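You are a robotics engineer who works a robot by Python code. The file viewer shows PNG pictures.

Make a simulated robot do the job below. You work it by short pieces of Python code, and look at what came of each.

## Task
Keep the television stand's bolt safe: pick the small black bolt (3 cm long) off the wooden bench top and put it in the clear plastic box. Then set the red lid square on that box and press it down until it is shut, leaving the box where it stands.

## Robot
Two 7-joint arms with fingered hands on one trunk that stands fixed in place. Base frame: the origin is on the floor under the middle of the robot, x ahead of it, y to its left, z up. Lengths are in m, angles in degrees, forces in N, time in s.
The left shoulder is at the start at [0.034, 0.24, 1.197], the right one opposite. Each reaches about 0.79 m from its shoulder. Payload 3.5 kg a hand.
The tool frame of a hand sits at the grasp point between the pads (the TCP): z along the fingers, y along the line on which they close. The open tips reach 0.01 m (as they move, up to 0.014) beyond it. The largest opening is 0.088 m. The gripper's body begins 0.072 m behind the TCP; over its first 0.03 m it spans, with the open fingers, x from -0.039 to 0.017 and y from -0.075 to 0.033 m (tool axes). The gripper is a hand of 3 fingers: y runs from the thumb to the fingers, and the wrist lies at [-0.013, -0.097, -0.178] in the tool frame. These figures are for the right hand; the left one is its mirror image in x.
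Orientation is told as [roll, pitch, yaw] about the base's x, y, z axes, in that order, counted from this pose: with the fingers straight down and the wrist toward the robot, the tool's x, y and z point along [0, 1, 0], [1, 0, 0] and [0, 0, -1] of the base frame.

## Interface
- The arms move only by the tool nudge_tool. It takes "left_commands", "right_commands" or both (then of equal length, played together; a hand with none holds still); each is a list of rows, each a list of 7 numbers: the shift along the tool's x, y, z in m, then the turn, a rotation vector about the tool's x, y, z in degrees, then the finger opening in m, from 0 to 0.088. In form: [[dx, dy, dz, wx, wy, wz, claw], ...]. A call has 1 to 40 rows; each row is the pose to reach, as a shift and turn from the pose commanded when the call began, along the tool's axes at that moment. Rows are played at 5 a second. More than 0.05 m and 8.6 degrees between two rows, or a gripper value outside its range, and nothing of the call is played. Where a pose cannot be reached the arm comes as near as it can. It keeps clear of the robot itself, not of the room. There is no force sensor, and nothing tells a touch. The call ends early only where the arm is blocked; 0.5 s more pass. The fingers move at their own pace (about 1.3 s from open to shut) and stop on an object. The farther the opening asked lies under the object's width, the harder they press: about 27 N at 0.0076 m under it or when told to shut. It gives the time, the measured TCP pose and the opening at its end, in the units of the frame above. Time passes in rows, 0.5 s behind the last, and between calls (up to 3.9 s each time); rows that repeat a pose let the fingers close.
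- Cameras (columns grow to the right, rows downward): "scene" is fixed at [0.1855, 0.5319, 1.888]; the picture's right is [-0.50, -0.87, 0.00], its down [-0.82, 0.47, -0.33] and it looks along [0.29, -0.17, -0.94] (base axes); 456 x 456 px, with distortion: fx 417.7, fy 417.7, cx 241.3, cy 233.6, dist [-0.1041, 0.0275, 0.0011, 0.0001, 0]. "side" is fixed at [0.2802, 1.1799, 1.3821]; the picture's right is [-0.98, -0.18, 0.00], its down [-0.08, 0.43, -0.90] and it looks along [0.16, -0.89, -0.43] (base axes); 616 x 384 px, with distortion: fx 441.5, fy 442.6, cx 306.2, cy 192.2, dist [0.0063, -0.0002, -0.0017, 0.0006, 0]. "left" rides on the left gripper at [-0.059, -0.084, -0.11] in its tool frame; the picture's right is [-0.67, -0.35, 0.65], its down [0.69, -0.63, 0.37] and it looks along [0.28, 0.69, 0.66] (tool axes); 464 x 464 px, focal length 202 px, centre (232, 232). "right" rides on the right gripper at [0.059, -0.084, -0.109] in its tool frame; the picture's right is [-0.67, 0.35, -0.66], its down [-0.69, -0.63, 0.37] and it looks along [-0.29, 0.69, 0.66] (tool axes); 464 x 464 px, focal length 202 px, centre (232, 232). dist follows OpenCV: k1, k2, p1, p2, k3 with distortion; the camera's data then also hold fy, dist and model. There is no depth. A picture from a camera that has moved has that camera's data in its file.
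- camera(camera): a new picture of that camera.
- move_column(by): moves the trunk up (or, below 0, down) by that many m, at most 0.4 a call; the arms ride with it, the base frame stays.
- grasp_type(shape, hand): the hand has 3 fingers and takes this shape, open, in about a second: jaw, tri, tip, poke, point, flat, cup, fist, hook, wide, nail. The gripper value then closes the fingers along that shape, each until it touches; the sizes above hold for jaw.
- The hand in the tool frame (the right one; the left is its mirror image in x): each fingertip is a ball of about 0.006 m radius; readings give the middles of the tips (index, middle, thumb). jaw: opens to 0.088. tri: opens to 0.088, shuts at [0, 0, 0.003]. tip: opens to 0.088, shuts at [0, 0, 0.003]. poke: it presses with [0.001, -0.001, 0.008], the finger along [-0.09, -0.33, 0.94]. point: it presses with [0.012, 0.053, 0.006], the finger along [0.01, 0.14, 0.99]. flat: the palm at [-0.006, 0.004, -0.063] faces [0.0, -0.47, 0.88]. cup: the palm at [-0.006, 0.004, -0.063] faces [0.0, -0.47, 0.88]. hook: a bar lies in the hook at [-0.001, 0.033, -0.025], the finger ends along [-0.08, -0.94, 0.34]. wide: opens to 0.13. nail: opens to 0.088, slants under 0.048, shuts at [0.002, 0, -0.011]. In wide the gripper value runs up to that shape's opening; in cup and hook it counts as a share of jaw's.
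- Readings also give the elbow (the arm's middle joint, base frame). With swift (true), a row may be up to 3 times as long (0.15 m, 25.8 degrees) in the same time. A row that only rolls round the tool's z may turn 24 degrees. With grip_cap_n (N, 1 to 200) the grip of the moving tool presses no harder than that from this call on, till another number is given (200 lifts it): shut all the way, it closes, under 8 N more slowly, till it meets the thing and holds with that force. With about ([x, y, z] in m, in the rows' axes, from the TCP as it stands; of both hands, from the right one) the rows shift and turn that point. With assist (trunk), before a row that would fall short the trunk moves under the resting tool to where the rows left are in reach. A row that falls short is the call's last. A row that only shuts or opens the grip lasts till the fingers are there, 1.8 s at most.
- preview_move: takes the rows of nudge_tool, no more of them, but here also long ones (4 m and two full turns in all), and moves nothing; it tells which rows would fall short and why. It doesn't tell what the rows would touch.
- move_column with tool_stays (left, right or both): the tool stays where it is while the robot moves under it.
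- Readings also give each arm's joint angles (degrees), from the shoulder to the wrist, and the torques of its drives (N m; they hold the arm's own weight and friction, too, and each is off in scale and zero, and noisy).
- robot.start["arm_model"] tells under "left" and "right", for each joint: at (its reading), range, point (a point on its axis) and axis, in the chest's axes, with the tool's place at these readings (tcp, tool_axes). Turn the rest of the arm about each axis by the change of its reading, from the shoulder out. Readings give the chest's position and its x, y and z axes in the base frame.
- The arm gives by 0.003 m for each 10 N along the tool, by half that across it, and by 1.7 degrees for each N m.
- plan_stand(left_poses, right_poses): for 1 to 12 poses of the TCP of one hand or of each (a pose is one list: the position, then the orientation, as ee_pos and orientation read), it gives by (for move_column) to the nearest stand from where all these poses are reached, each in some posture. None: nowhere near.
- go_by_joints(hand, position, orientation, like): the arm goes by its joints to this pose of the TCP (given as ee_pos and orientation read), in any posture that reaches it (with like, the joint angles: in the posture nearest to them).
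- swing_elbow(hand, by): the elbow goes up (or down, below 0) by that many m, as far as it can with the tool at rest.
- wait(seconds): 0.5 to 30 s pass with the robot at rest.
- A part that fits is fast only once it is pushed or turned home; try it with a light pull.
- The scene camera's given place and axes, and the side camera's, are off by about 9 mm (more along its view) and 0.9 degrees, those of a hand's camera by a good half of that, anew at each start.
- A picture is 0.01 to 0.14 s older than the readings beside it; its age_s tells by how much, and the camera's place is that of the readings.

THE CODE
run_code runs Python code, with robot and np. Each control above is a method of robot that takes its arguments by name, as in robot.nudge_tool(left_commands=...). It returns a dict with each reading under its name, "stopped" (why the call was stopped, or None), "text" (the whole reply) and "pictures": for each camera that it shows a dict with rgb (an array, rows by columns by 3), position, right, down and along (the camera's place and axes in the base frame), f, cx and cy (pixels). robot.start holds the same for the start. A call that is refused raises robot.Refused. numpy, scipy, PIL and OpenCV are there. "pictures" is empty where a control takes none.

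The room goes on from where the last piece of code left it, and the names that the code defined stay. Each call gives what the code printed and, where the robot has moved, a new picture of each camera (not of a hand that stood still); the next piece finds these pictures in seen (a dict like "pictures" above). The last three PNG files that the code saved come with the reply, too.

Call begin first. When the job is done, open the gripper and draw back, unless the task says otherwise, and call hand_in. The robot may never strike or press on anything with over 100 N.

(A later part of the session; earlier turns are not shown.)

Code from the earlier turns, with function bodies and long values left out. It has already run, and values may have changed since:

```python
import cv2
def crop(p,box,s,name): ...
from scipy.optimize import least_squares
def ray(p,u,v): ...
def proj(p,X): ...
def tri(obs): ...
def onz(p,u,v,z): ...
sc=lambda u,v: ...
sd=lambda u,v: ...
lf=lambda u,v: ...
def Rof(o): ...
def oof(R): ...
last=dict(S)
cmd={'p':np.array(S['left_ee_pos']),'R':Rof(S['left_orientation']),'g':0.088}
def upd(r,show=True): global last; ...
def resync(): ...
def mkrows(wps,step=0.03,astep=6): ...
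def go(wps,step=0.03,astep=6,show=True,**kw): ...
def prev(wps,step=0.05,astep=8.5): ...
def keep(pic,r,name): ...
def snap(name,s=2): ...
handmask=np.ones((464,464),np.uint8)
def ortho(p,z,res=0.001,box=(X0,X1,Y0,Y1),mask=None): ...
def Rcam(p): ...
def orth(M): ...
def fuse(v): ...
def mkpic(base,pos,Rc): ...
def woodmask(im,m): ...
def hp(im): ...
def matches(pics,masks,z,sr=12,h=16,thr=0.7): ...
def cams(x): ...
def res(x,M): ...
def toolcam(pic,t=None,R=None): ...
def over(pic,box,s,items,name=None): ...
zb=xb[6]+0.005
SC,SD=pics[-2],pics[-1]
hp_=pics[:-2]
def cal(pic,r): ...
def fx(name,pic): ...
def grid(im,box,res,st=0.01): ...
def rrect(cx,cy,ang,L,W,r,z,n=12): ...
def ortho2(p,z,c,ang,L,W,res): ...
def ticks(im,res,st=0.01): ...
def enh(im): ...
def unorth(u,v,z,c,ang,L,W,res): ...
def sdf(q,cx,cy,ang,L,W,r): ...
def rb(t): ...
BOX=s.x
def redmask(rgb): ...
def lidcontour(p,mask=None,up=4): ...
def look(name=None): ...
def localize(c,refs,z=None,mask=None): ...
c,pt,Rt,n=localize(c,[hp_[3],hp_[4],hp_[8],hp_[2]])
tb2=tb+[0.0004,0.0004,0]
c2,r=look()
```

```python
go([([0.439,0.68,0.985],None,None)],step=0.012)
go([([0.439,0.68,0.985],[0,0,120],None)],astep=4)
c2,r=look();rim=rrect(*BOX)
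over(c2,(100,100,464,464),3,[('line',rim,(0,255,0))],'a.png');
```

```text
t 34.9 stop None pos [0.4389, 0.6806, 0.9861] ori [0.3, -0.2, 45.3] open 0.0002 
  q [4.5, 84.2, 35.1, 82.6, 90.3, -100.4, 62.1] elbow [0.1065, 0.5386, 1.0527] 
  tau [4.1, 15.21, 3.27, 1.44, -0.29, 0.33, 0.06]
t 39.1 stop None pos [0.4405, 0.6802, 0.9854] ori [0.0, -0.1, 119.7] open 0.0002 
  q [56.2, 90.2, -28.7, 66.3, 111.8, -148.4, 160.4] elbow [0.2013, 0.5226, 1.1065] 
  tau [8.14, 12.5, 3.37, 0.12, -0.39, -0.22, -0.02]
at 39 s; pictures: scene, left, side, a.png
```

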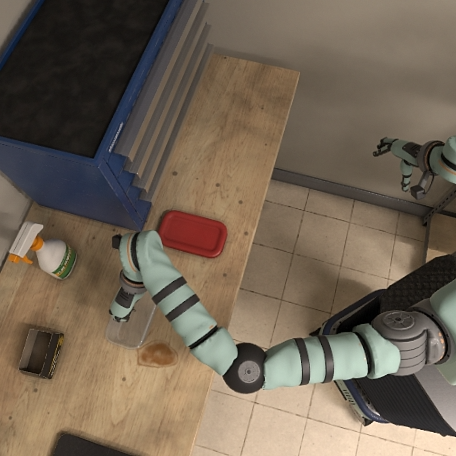

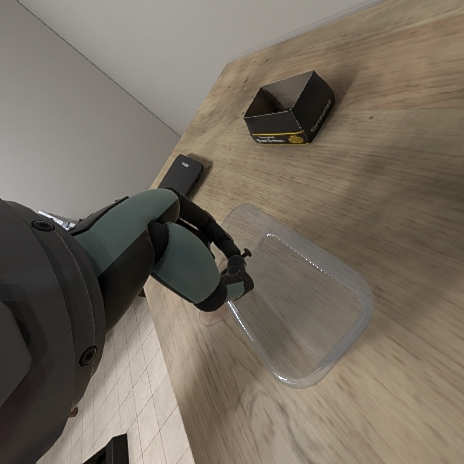

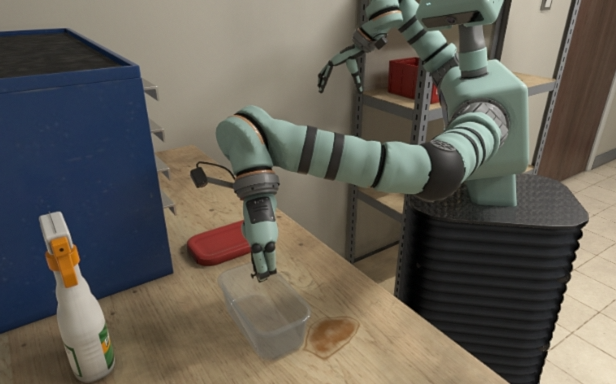

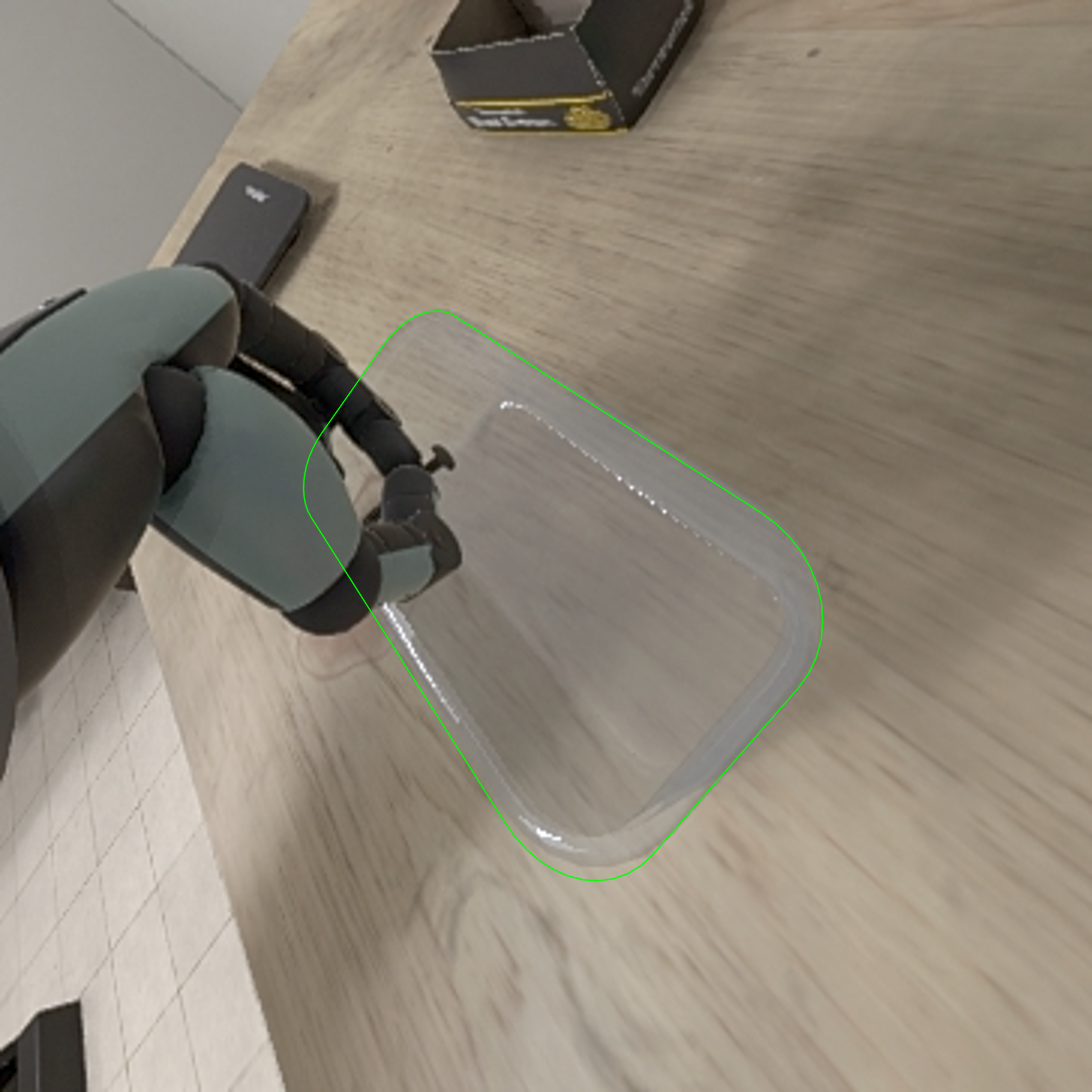

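```python
boxview=c2
go([([0.436,0.6835,0.975],None,None),([0.436,0.6835,0.93],None,None)],step=0.01)
c2,r=look();over(c2,(100,100,464,464),3,[('line',rim,(0,255,0))],'a.png');
go([([0.436,0.6835,0.901],None,None)],step=0.006)
c2,r=look();over(c2,(100,100,464,464),3,[('line',rim,(0,255,0))],'b.png');print(last['left_fingertips'])
crop(robot.camera(camera='side')['pictures']['side'],(200,230,330,370),7,'c.png')
```

```text
t 40.9 stop None pos [0.4375, 0.6839, 0.9297] ori [0.1, 0.0, 119.6] open 0.0002 
  q [49.1, 89.9, -31.5, 68.2, 105.3, -133.8, 155.4] elbow [0.1901, 0.524, 1.0932] 
  tau [7.79, 14.37, 3.21, -0.57, -0.4, -0.13, -0.01]
t 42.2 stop None pos [0.4346, 0.6836, 0.9024] ori [0.1, 0.0, 119.6] open 0.0002 
  q [46.0, 88.6, -31.8, 68.6, 102.3, -129.0, 154.5] elbow [0.1893, 0.5246, 1.0836] 
  tau [7.81, 15.14, 3.44, -0.12, -0.28, -0.12, 0.04]
[[-0.0029, 0.0044, -0.0108], [0.0066, -0.002, -0.0476], [-0.0034, -0.0069, -0.0124]]
at 42 s; pictures: scene, left, side, a.png, b.png, c.png
```

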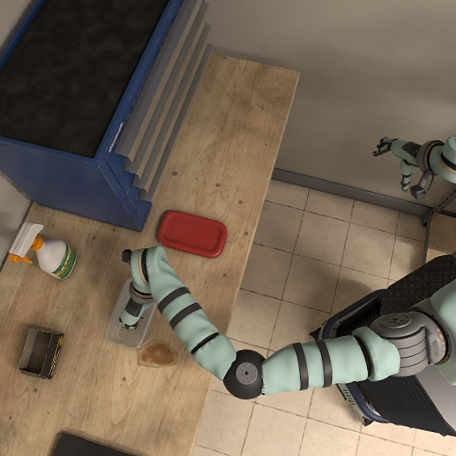

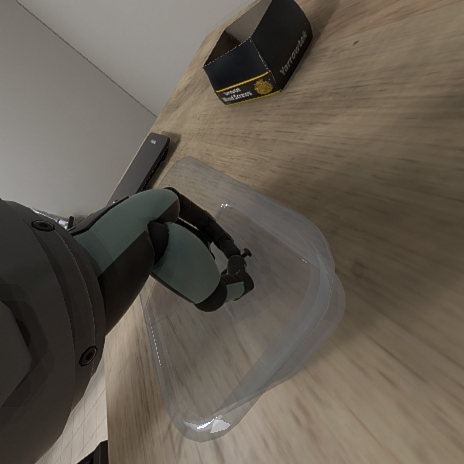

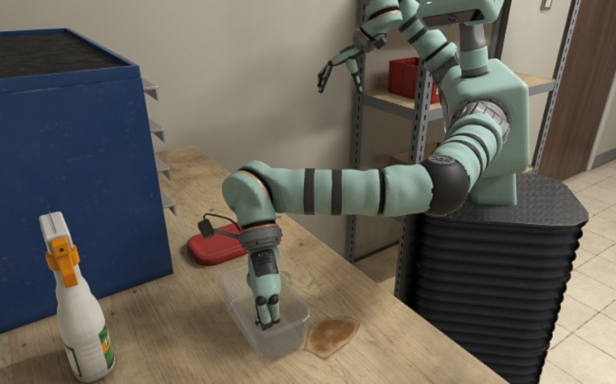

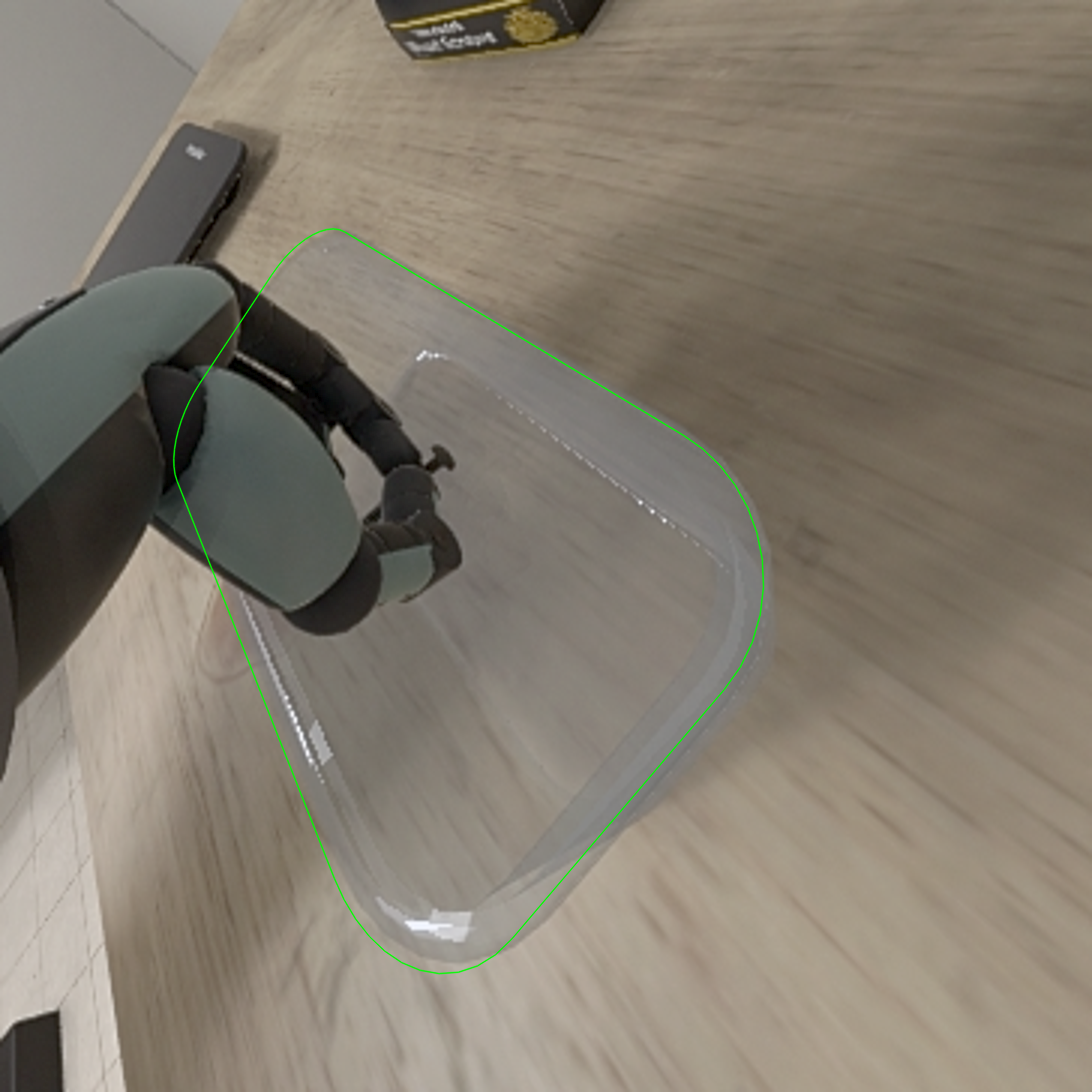

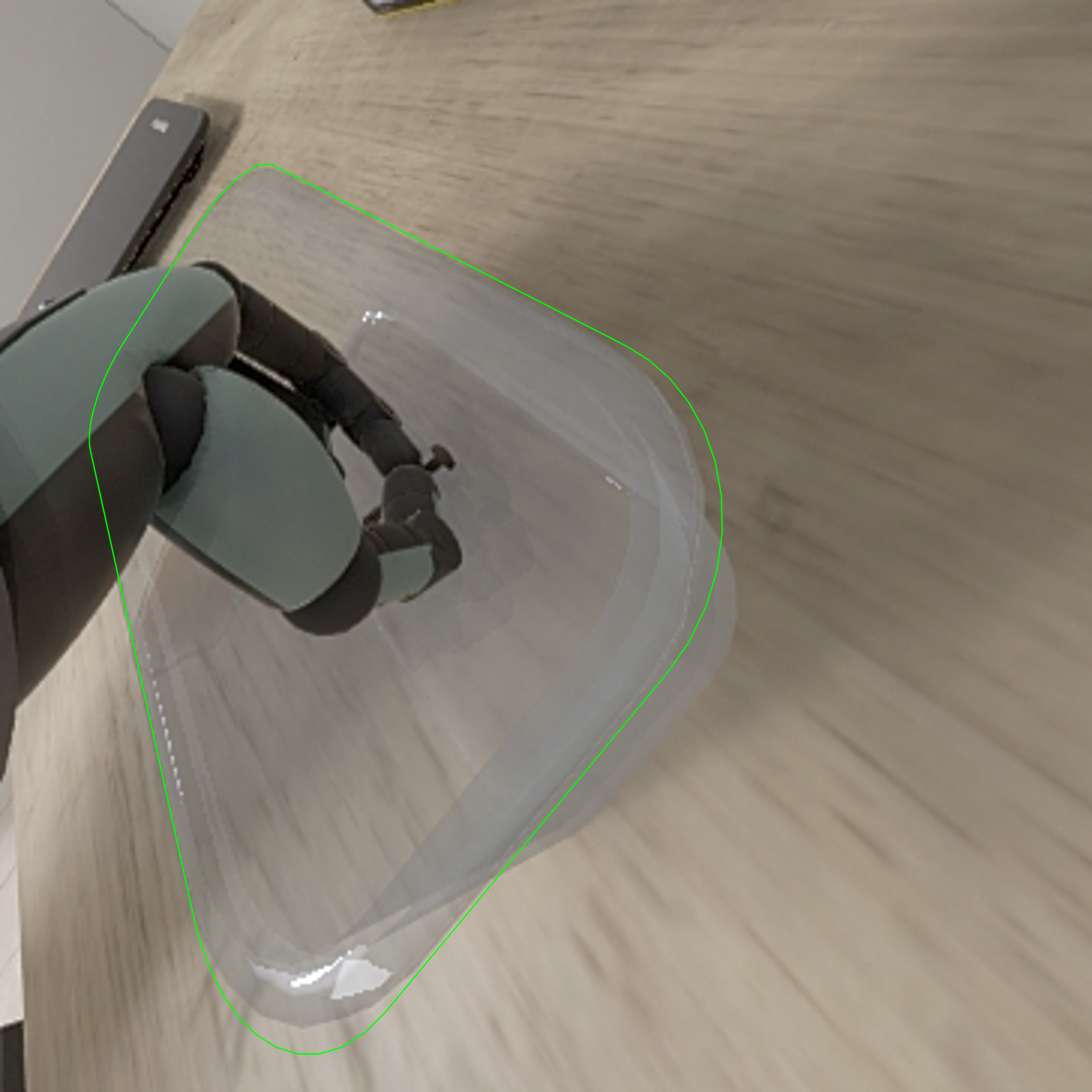

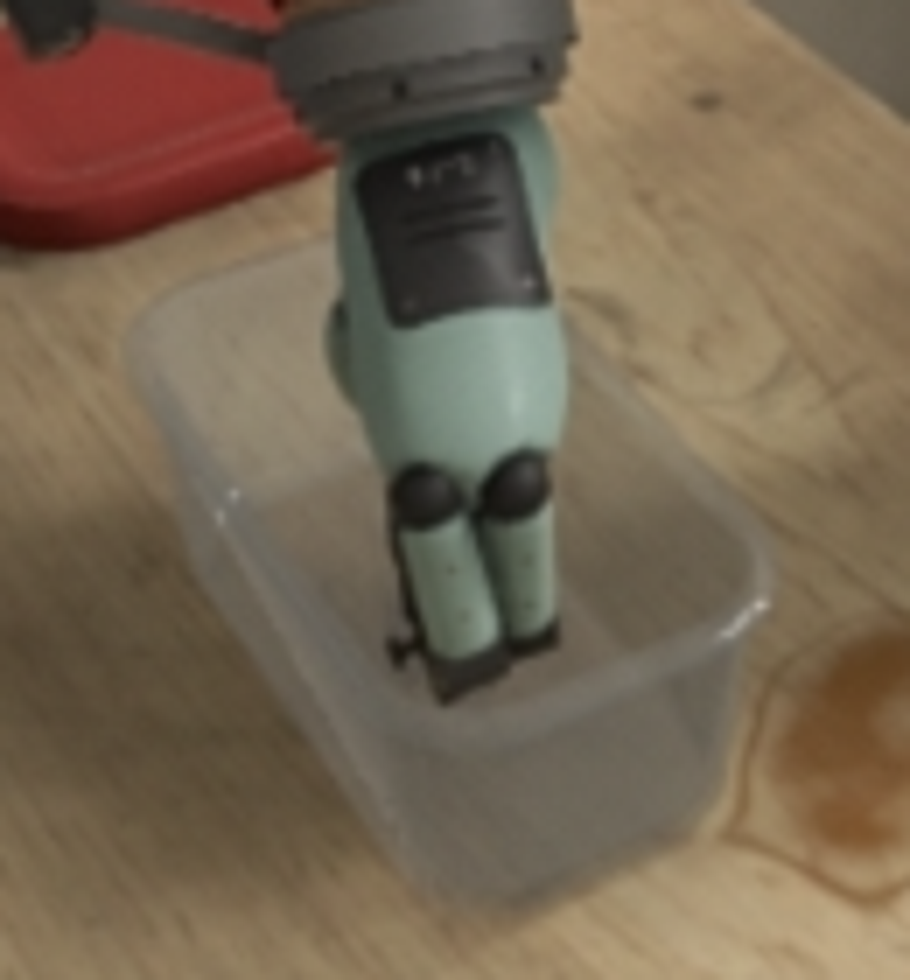

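```python
go([([0.436,0.6835,0.8995],None,None),(None,None,0.018),(None,None,0.018),(None,None,0.018)])
c2,r=look();over(c2,(150,150,350,350),4,[],'a.png');
go([([0.436,0.6835,1.0],None,None)],step=0.012)
c2,r=look();boxview2=c2;over(c2,(100,100,464,464),3,[('line',rim,(0,255,0))],'b.png');
```

```text
t 43.9 stop None pos [0.4365, 0.6843, 0.9017] ori [0.1, 0.0, 119.6] open 0.0185 
  q [45.8, 88.5, -31.8, 68.6, 102.1, -128.7, 154.4] elbow [0.1893, 0.5246, 1.0836] 
  tau [7.89, 14.6, 3.24, -0.23, -0.46, -0.14, -0.01]
t 46.3 stop None pos [0.4385, 0.6846, 1.0012] ori [0.0, 0.0, 119.7] open 0.0185 
  q [61.7, 92.0, -36.2, 64.9, 112.2, -145.4, 157.5] elbow [0.1986, 0.5164, 1.1244] 
  tau [6.96, 10.37, 2.56, -0.57, -0.4, -0.19, 0.03]
at 46 s; pictures: scene, left, side, a.png, b.png
```

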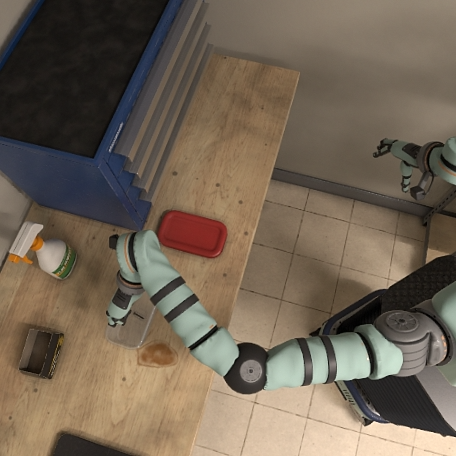

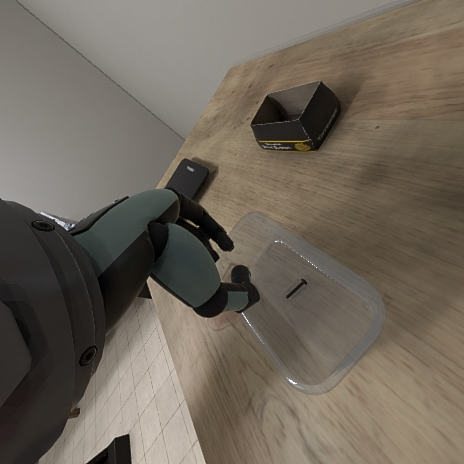

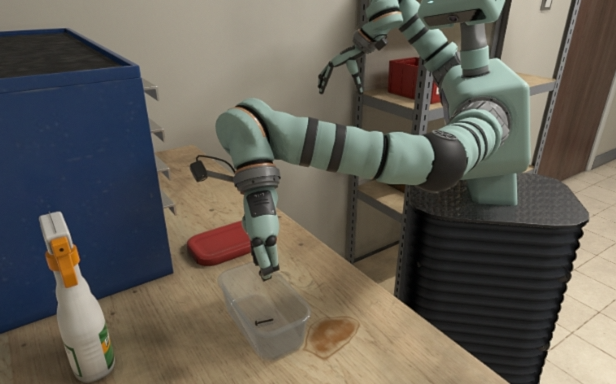

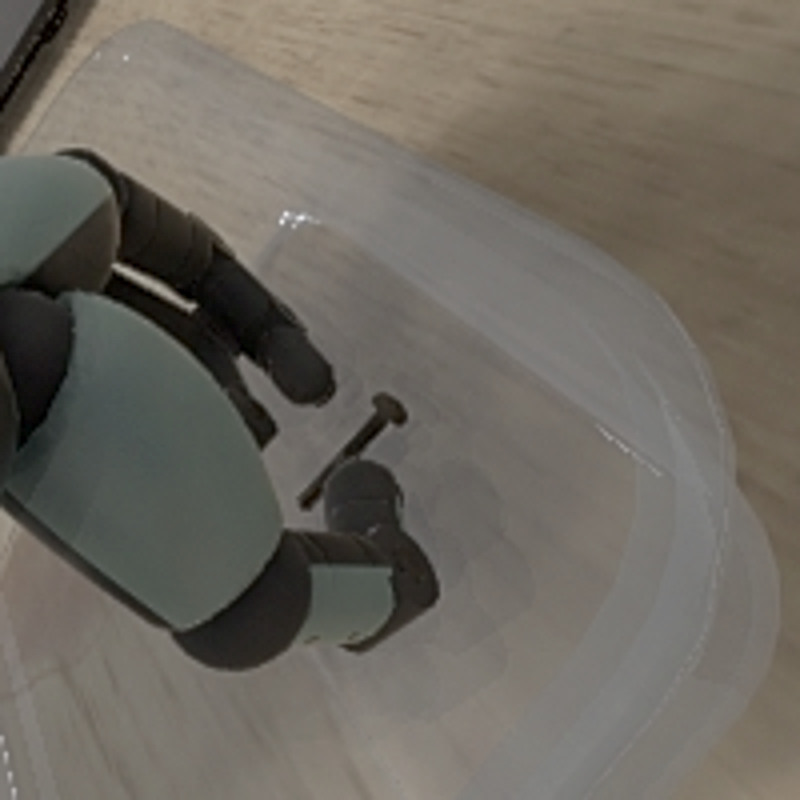

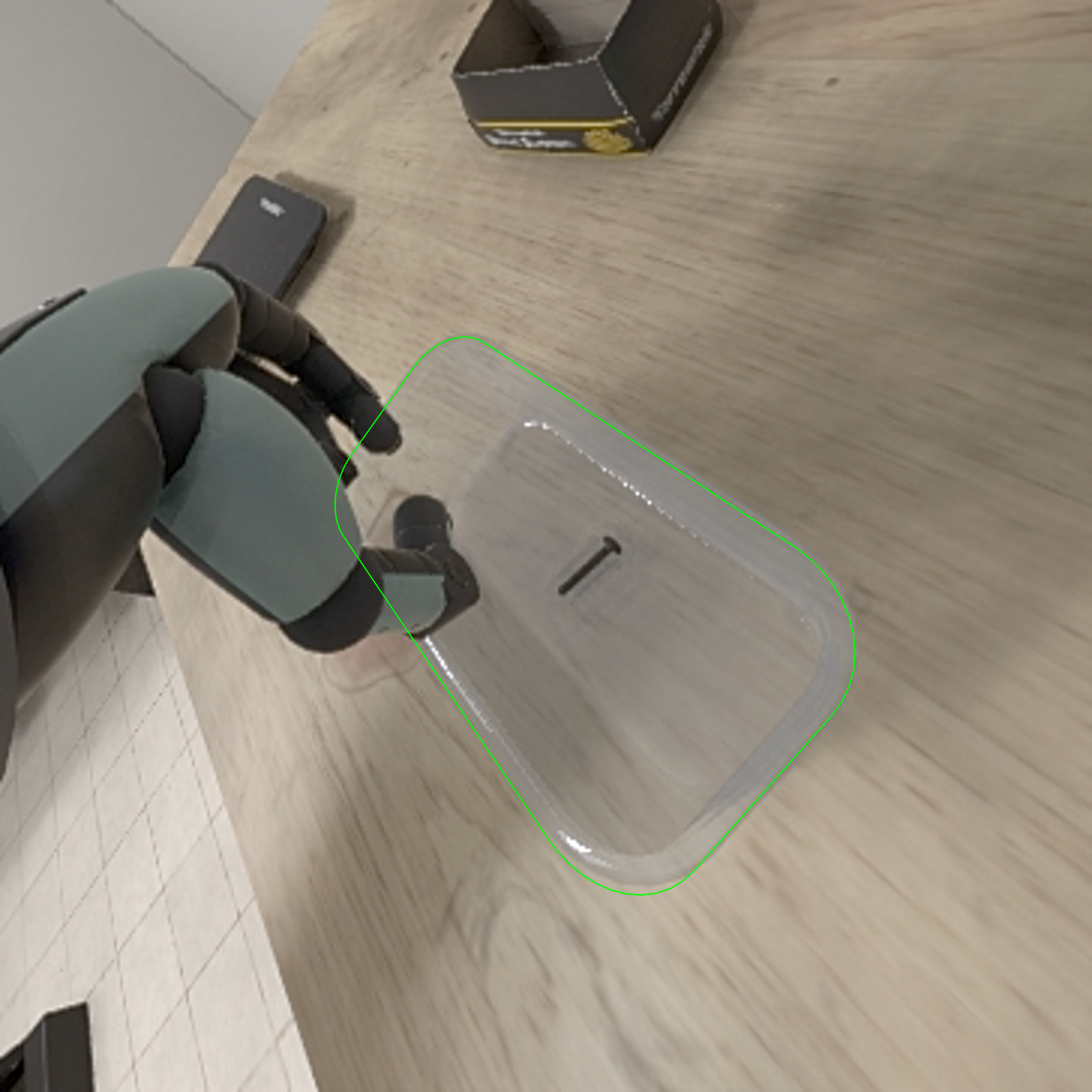

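```python
go([([0.43,0.66,1.03],[0,0,80],None),([0.42,0.58,1.03],[0,0,35],None)])
zs=np.linspace(0,1,17)
def silres(t,Oo,Dd,z0=0.0):
    cx,cy,ang,L,W,r,H,e=t
    best=np.full(len(Oo),1e9)
    for h in np.r_[0,H-e+e*np.sin(np.linspace(0,np.pi/2,9)),(H-e)*np.array([.25,.5,.75])]:
        ins=0 if h<=H-e else e-np.sqrt(max(e*e-(h-(H-e))**2,0))
        q=Oo+Dd*((z0+h-Oo[:,2])/Dd[:,2])[:,None]
        best=np.minimum(best,sdf(q,cx,cy,ang,L,W,r)+ins)
    return best
def rays(p,uv):
    D=np.array([ray(p,u,v)[1] for u,v in uv]);return np.tile(p['position'],(len(D),1)),D
Ol=[];Dl=[]
for p,m in [(hp_[k],handmask) for k in (0,2,3,4,8,9,10)]+[(c,handmask),(SC,None),(SD,None)]:
    o,d=rays(p,lidcontour(p,m));Ol.append(o);Dl.append(d)
s=least_squares(silres,[0.5585,0.4735,45,0.17,0.098,0.025,0.015,0.005],args=(np.concatenate(Ol),np.concatenate(Dl),zb),loss='cauchy',f_scale=0.0005,x_scale=[.001,.001,1,.001,.001,.001,.001,.001])
LID=s.x;print(LID,np.median(np.abs(s.fun)));print([round(1000*np.median(silres(LID,o,d,zb)),2) for o,d in zip(Ol,Dl)])
over(c,(280,0,464,200),5,[('line',rrect(*LID[:6],zb),(0,255,0)),('line',rrect(*LID[:6],zb+LID[6]-LID[7]),(0,255,255)),('pt',[onz(c,*q,0.9) for q in lidcontour(c,handmask)],(255,255,0))],'a.png');
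prev([([0.47,0.50,1.03],[0,0,0],None),([LID[0],LID[1],1.0],[0,0,-45],None),([LID[0],LID[1],0.895],None,None)])
print(robot.plan_stand(left_poses=[[LID[0],LID[1],z,0,0,-45] for z in (0.895,1.0)]+[[0.439,0.68,z,0,0,42.6] for z in (0.95,1.0)])['text'])
```

```text
t 49.6 stop None pos [0.4214, 0.5781, 1.0319] ori [0.3, 0.0, 34.7] open 0.0185 
  q [55.0, 132.2, -53.2, 105.8, 113.7, -56.9, 56.6] elbow [0.0496, 0.4841, 1.2499] 
  tau [4.0, 9.36, 3.33, -4.21, -0.08, 0.27, -0.04]
[ 0.5587  0.4728 44.7943  0.169   0.0964  0.0299  0.0157  0.0022] 0.0002451733003985462
[np.float64(-0.53), np.float64(-0.21), np.float64(0.06), np.float64(0.07), np.float64(-0.15), np.float64(-0.09), np.float64(0.19), np.float64(0.24), np.float64(0.14), np.float64(-1.4)]
every row is in reach
left fingertips at the last pose, as now bent (base frame): [[0.568, 0.46, 0.907], [0.561, 0.479, 0.936], [0.546, 0.482, 0.907]]
by: 0.0
at 50 s; pictures: scene, left, side, a.png
```

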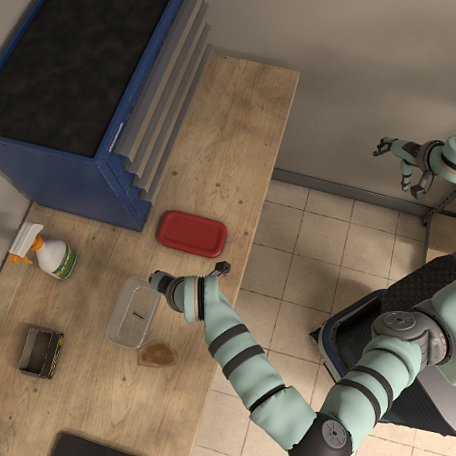

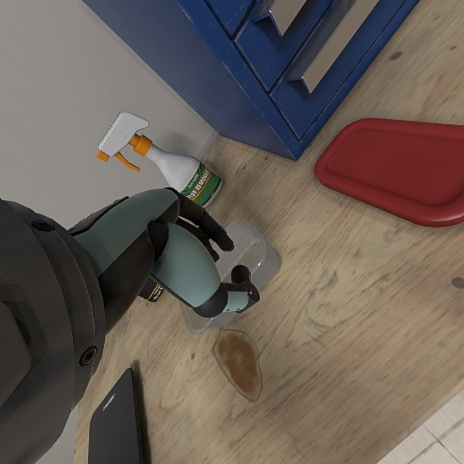

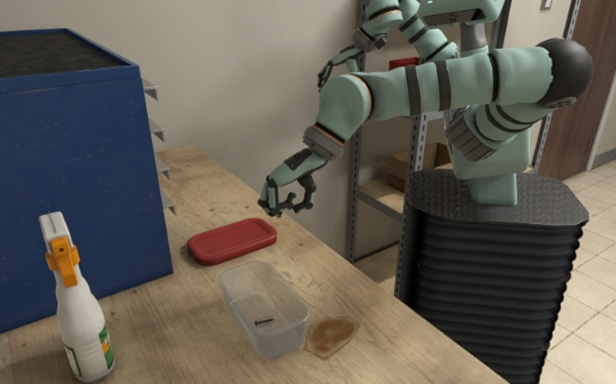

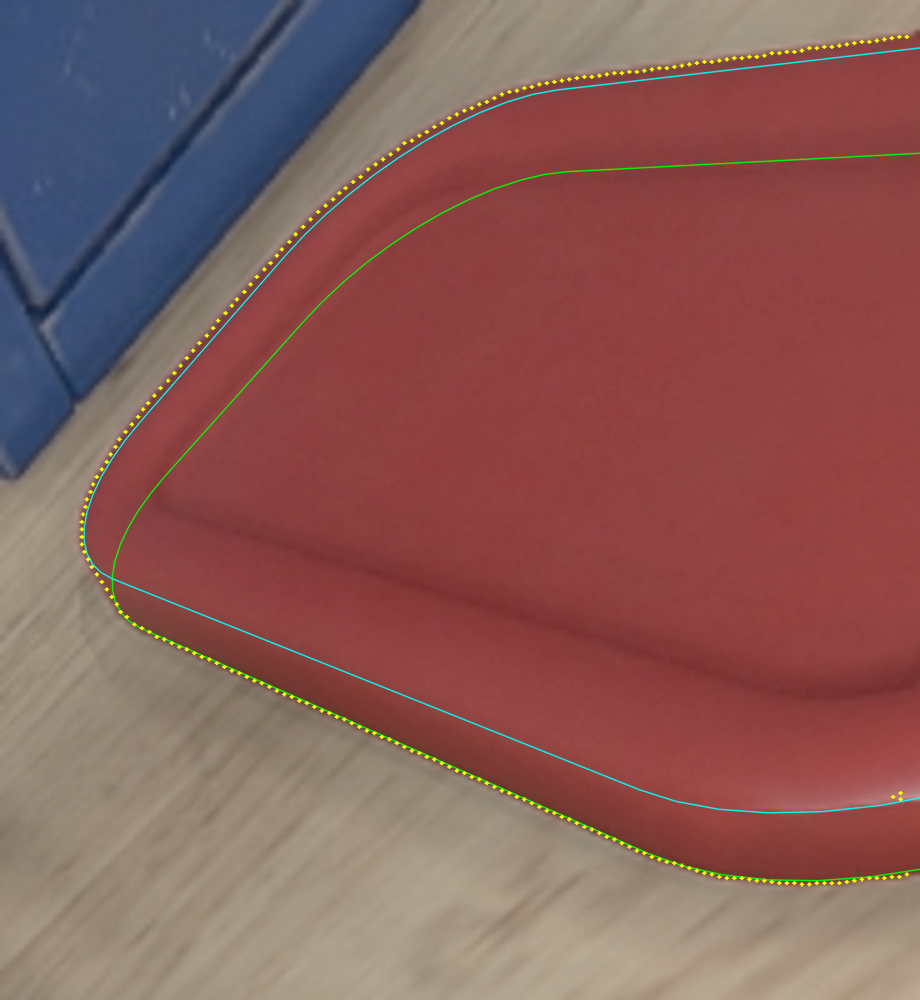

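```python
go([([0.46,0.51,1.03],[0,0,0],None)])
upd(robot.grasp_type(shape='wide',hand='left'));print(last['left_fingertips']);cmd['g']=0.13
LY=LID[2]-90
go([([LID[0]-0.01,LID[1]-0.01,0.99],[0,0,LY],0.116)],step=0.02,astep=5,grip_cap_n=15);print(last['left_fingertips'])
```

```text
t 51.2 stop None pos [0.4601, 0.5087, 1.0308] ori [0.2, 0.1, 0.2] open 0.0185 
  q [65.2, 123.8, -55.3, 103.9, 128.9, -57.1, 18.9] elbow [0.0731, 0.5068, 1.2195] 
  tau [4.71, 9.13, 3.3, -3.61, 0.2, 0.48, -0.02]
t 52.1 stop None pos [0.4598, 0.509, 1.0309] ori [0.1, 0.0, 0.3] open 0.1277 
  q [65.2, 123.8, -55.4, 103.9, 128.9, -57.0, 18.9] elbow [0.0731, 0.5068, 1.2195] 
  tau [4.78, 9.11, 3.86, -3.13, 0.06, 0.44, 0.02]
[[-0.0042, 0.0693, -0.0113], [0.0091, 0.0663, -0.0082], [0.0004, -0.0705, -0.0114]]
t 54.6 stop None pos [0.5495, 0.4628, 0.9897] ori [0.0, -0.1, -45.4] open 0.1188 
  q [71.6, 94.1, -52.3, 75.2, 148.7, -82.2, -24.3] elbow [0.2001, 0.5129, 1.1354] 
  tau [8.59, 9.97, 3.65, -1.18, 0.32, 0.45, -0.05]
[[-0.0058, 0.0631, -0.0066], [0.0093, 0.0648, -0.0053], [-0.0002, -0.064, -0.0071]]
at 55 s; pictures: scene, left, side
```

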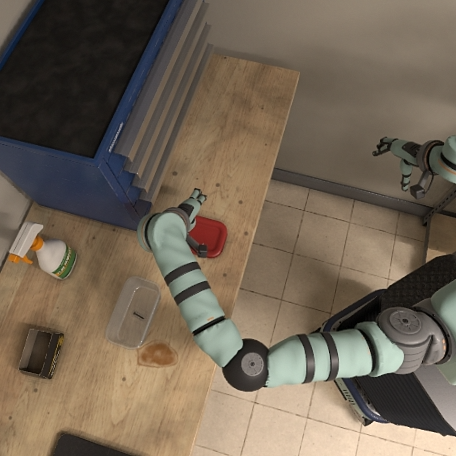

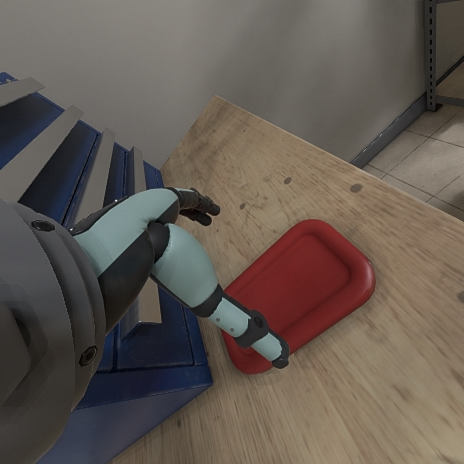

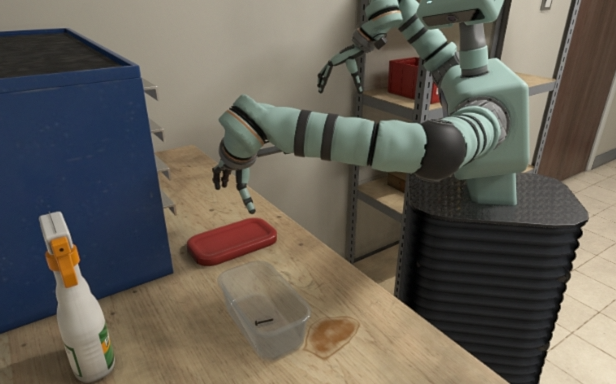

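```python
for g in (0.105,0.096,0.090,0.112):
    go([(None,None,g)]*2,show=False);print(g,last['left_opening'],last['left_fingertips'])
c3,r=look()
tips=cmd['p']+np.array(last['left_fingertips'])@cmd['R'].T
over(c3,(160,160,400,400),4,[('ball',tips,(0,255,0)),('line',rrect(*LID[:6],zb),(0,255,0)),('line',rrect(*LID[:6],zb+LID[6]-LID[7]),(0,255,255))],'a.png');
```

```text
0.105 0.1043 [[-0.0059, 0.0578, -0.0018], [0.0088, 0.059, -0.002], [-0.0001, -0.0588, -0.0029]]
0.096 0.0955 [[-0.0051, 0.0528, 0.0003], [0.0091, 0.0546, 0.0012], [-0.0003, -0.0536, -0.0006]]
0.09 0.083 [[-0.0046, 0.0508, 0.0016], [0.0096, 0.0511, 0.0031], [-0.0005, -0.0499, 0.0013]]
0.112 0.1124 [[-0.0047, 0.0606, -0.0047], [0.0091, 0.0612, -0.004], [-0.0002, -0.0619, -0.0058]]
at 60 s; pictures: scene, left, side, a.png
```

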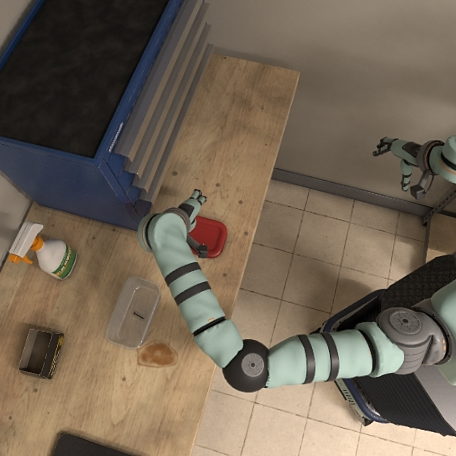

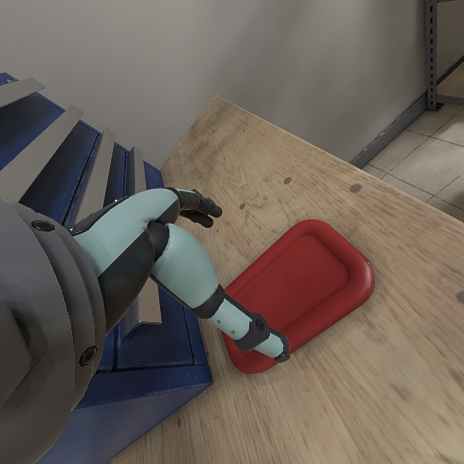

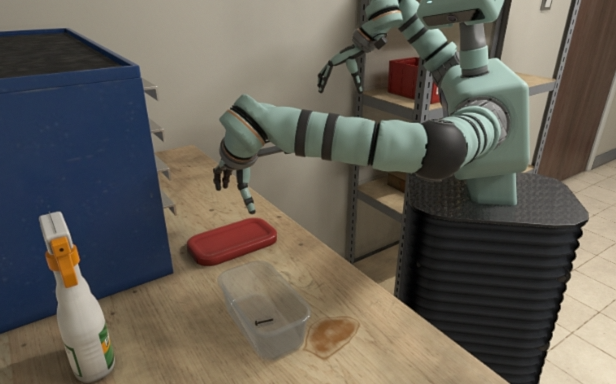

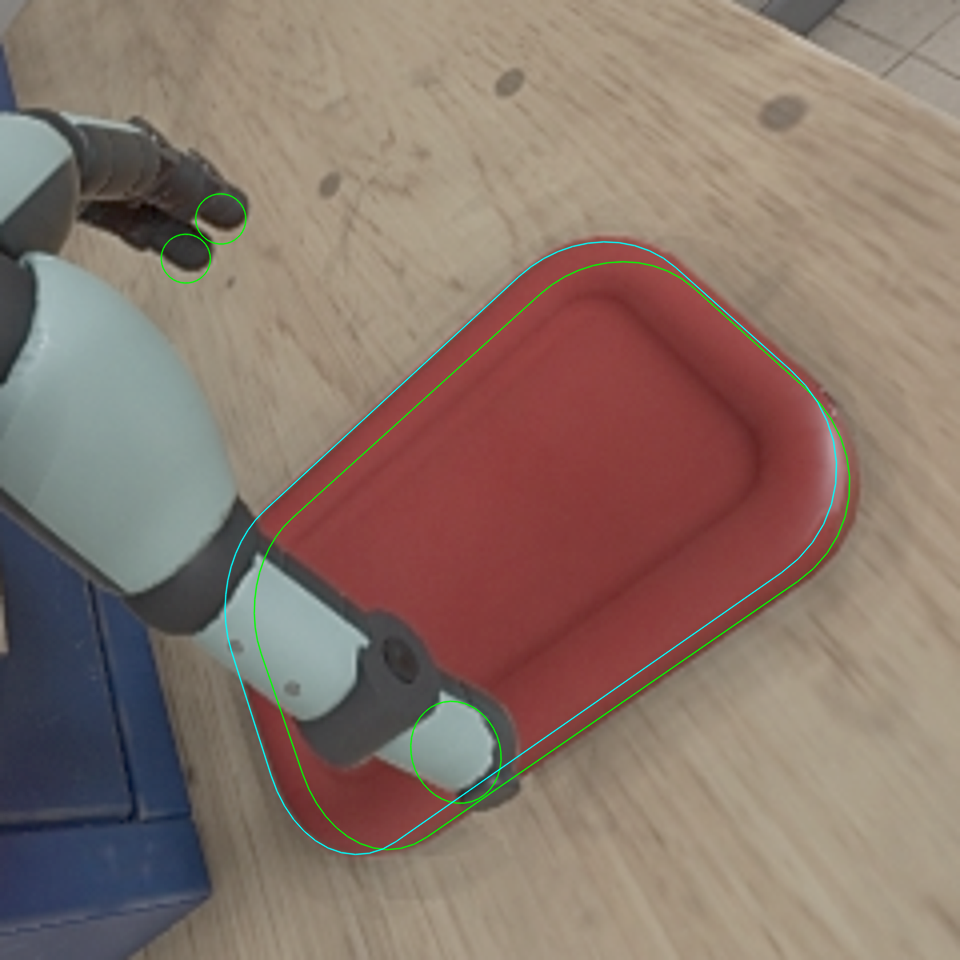

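```python
Rl=Rof([0,0,LY+0.2]);tl=np.array([LID[0],LID[1],0])-Rl@np.array([0.001,0,0])
go([([tl[0],tl[1],0.97],Rl,None),([tl[0],tl[1],0.925],None,None)],step=0.012)
refsL=[hp_[2],hp_[8],hp_[9],hp_[10]]
widemask=handmask.copy();cv2.fillPoly(widemask,[np.array([(200,290),(260,300),(305,350),(295,380),(250,370),(200,330)])],0)
c3,r=look();c3,pt,Rt,n=localize(c3,refsL,mask=widemask);print('loc',pt,oof(Rt),n,'cmd',cmd['p'])
tips=pt+np.array(last['left_fingertips'])@Rt.T;print(tips,sdf(tips,*LID[:6])-0.006)
over(c3,(130,130,400,400),4,[('ball',tips,(0,255,0)),('line',rrect(*LID[:6],zb),(0,255,0)),('line',rrect(*LID[:6],zb+LID[6]-LID[7]),(0,255,255))],'a.png');
```

```text
t 61.4 stop None pos [0.5588, 0.4707, 0.924] ori [0.1, -0.1, -45.2] open 0.1124 
  q [65.7, 90.6, -55.1, 72.9, 147.1, -73.4, -33.5] elbow [0.2097, 0.5133, 1.1173] 
  tau [8.73, 10.32, 3.63, -0.75, 0.3, 0.38, 0.07]
loc [0.5586 0.4709 0.9249] [  0.1129  -0.0611 -45.2095] 238 cmd [0.5579 0.4721 0.925 ]
[[0.598  0.4245 0.9297]
 [0.6082 0.4338 0.929 ]
 [0.5149 0.5146 0.9307]] [0.0077 0.0083 0.0064]
at 61 s; pictures: scene, left, side, a.png
```

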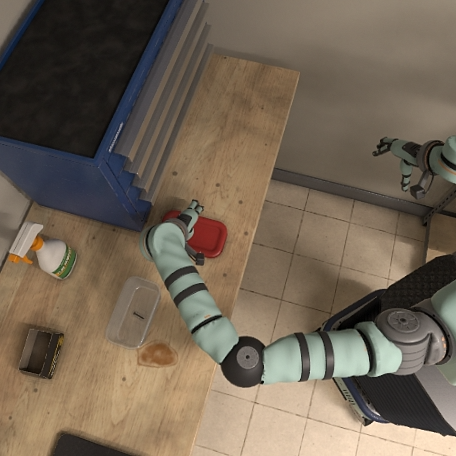

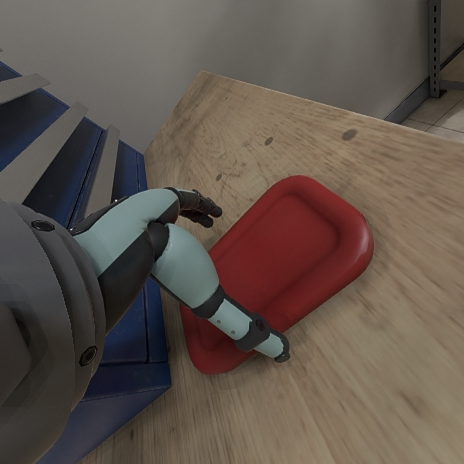

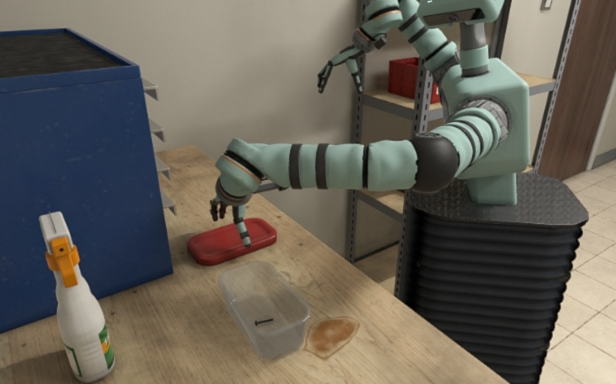

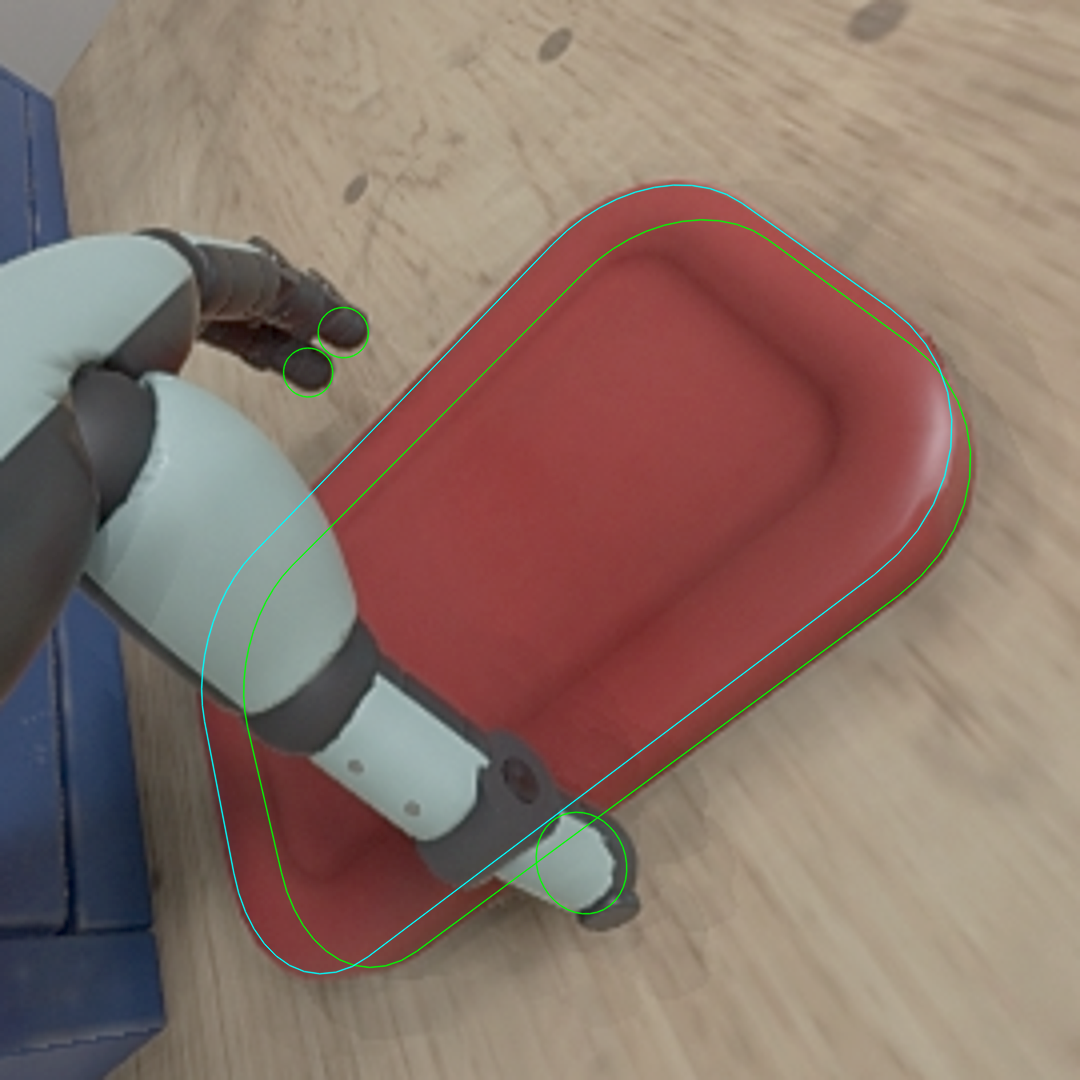

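```python
tl2=tl+Rl@np.array([0,-0.0008,0])
go([([tl2[0],tl2[1],0.9083],None,None)],step=0.006)
c3,r=look();c3,pt,Rt,n=localize(c3,refsL,mask=widemask);print('loc',pt,oof(Rt),n,'cmd',cmd['p'])
go([(None,None,0.104),(None,None,0.098),(None,None,0.085),(None,None,0.085),(None,None,0.085)],grip_cap_n=15);print(last['left_fingertips'])
c3,r=look();c3,pt,Rt,n=localize(c3,refsL,mask=widemask);print('loc',pt,oof(Rt),n,'cmd',cmd['p'])
tips=pt+np.array(last['left_fingertips'])@Rt.T;print(tips,sdf(tips,*LID[:6])-0.006)
over(c3,(130,130,400,400),4,[('ball',tips,(0,255,0)),('line',rrect(*LID[:6],zb),(0,255,0)),('line',rrect(*LID[:6],zb+LID[6]-LID[7]),(0,255,255))],'a.png');
crop(robot.camera(camera='side')['pictures']['side'],(175,180,295,280),8,'b.png')
```

```text
t 62.4 stop None pos [0.5583, 0.472, 0.9085] ori [0.1, -0.1, -45.2] open 0.1124 
  q [63.9, 89.9, -54.9, 72.6, 146.8, -71.7, -35.3] elbow [0.2114, 0.5133, 1.1108] 
  tau [9.43, 10.99, 3.61, -1.07, 0.33, 0.38, 0.03]
loc [0.5585 0.4722 0.9102] [  0.1049  -0.0543 -45.2129] 235 cmd [0.5574 0.4726 0.9083]
t 64.3 stop None pos [0.5581, 0.4716, 0.9114] ori [0.1, -0.1, -45.2] open 0.0975 
  q [63.9, 90.0, -54.9, 72.7, 146.8, -71.7, -35.2] elbow [0.2102, 0.5148, 1.113] 
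  tau [8.38, 9.57, 2.67, -1.46, 0.06, 0.05, 0.03]
[[-0.005, 0.0533, -0.0002], [0.0093, 0.053, 0.0001], [0.0013, -0.0529, 0.0005]]
loc [0.5577 0.4717 0.9115] [  0.1621  -0.0411 -45.2236] 233 cmd [0.5574 0.4726 0.9083]
[[0.5917 0.4304 0.9118]
 [0.6017 0.4406 0.9115]
 [0.5214 0.5102 0.911 ]] [-0.0008 -0.0011 -0.0014]
at 64 s; pictures: scene, left, side, a.png, b.png
```

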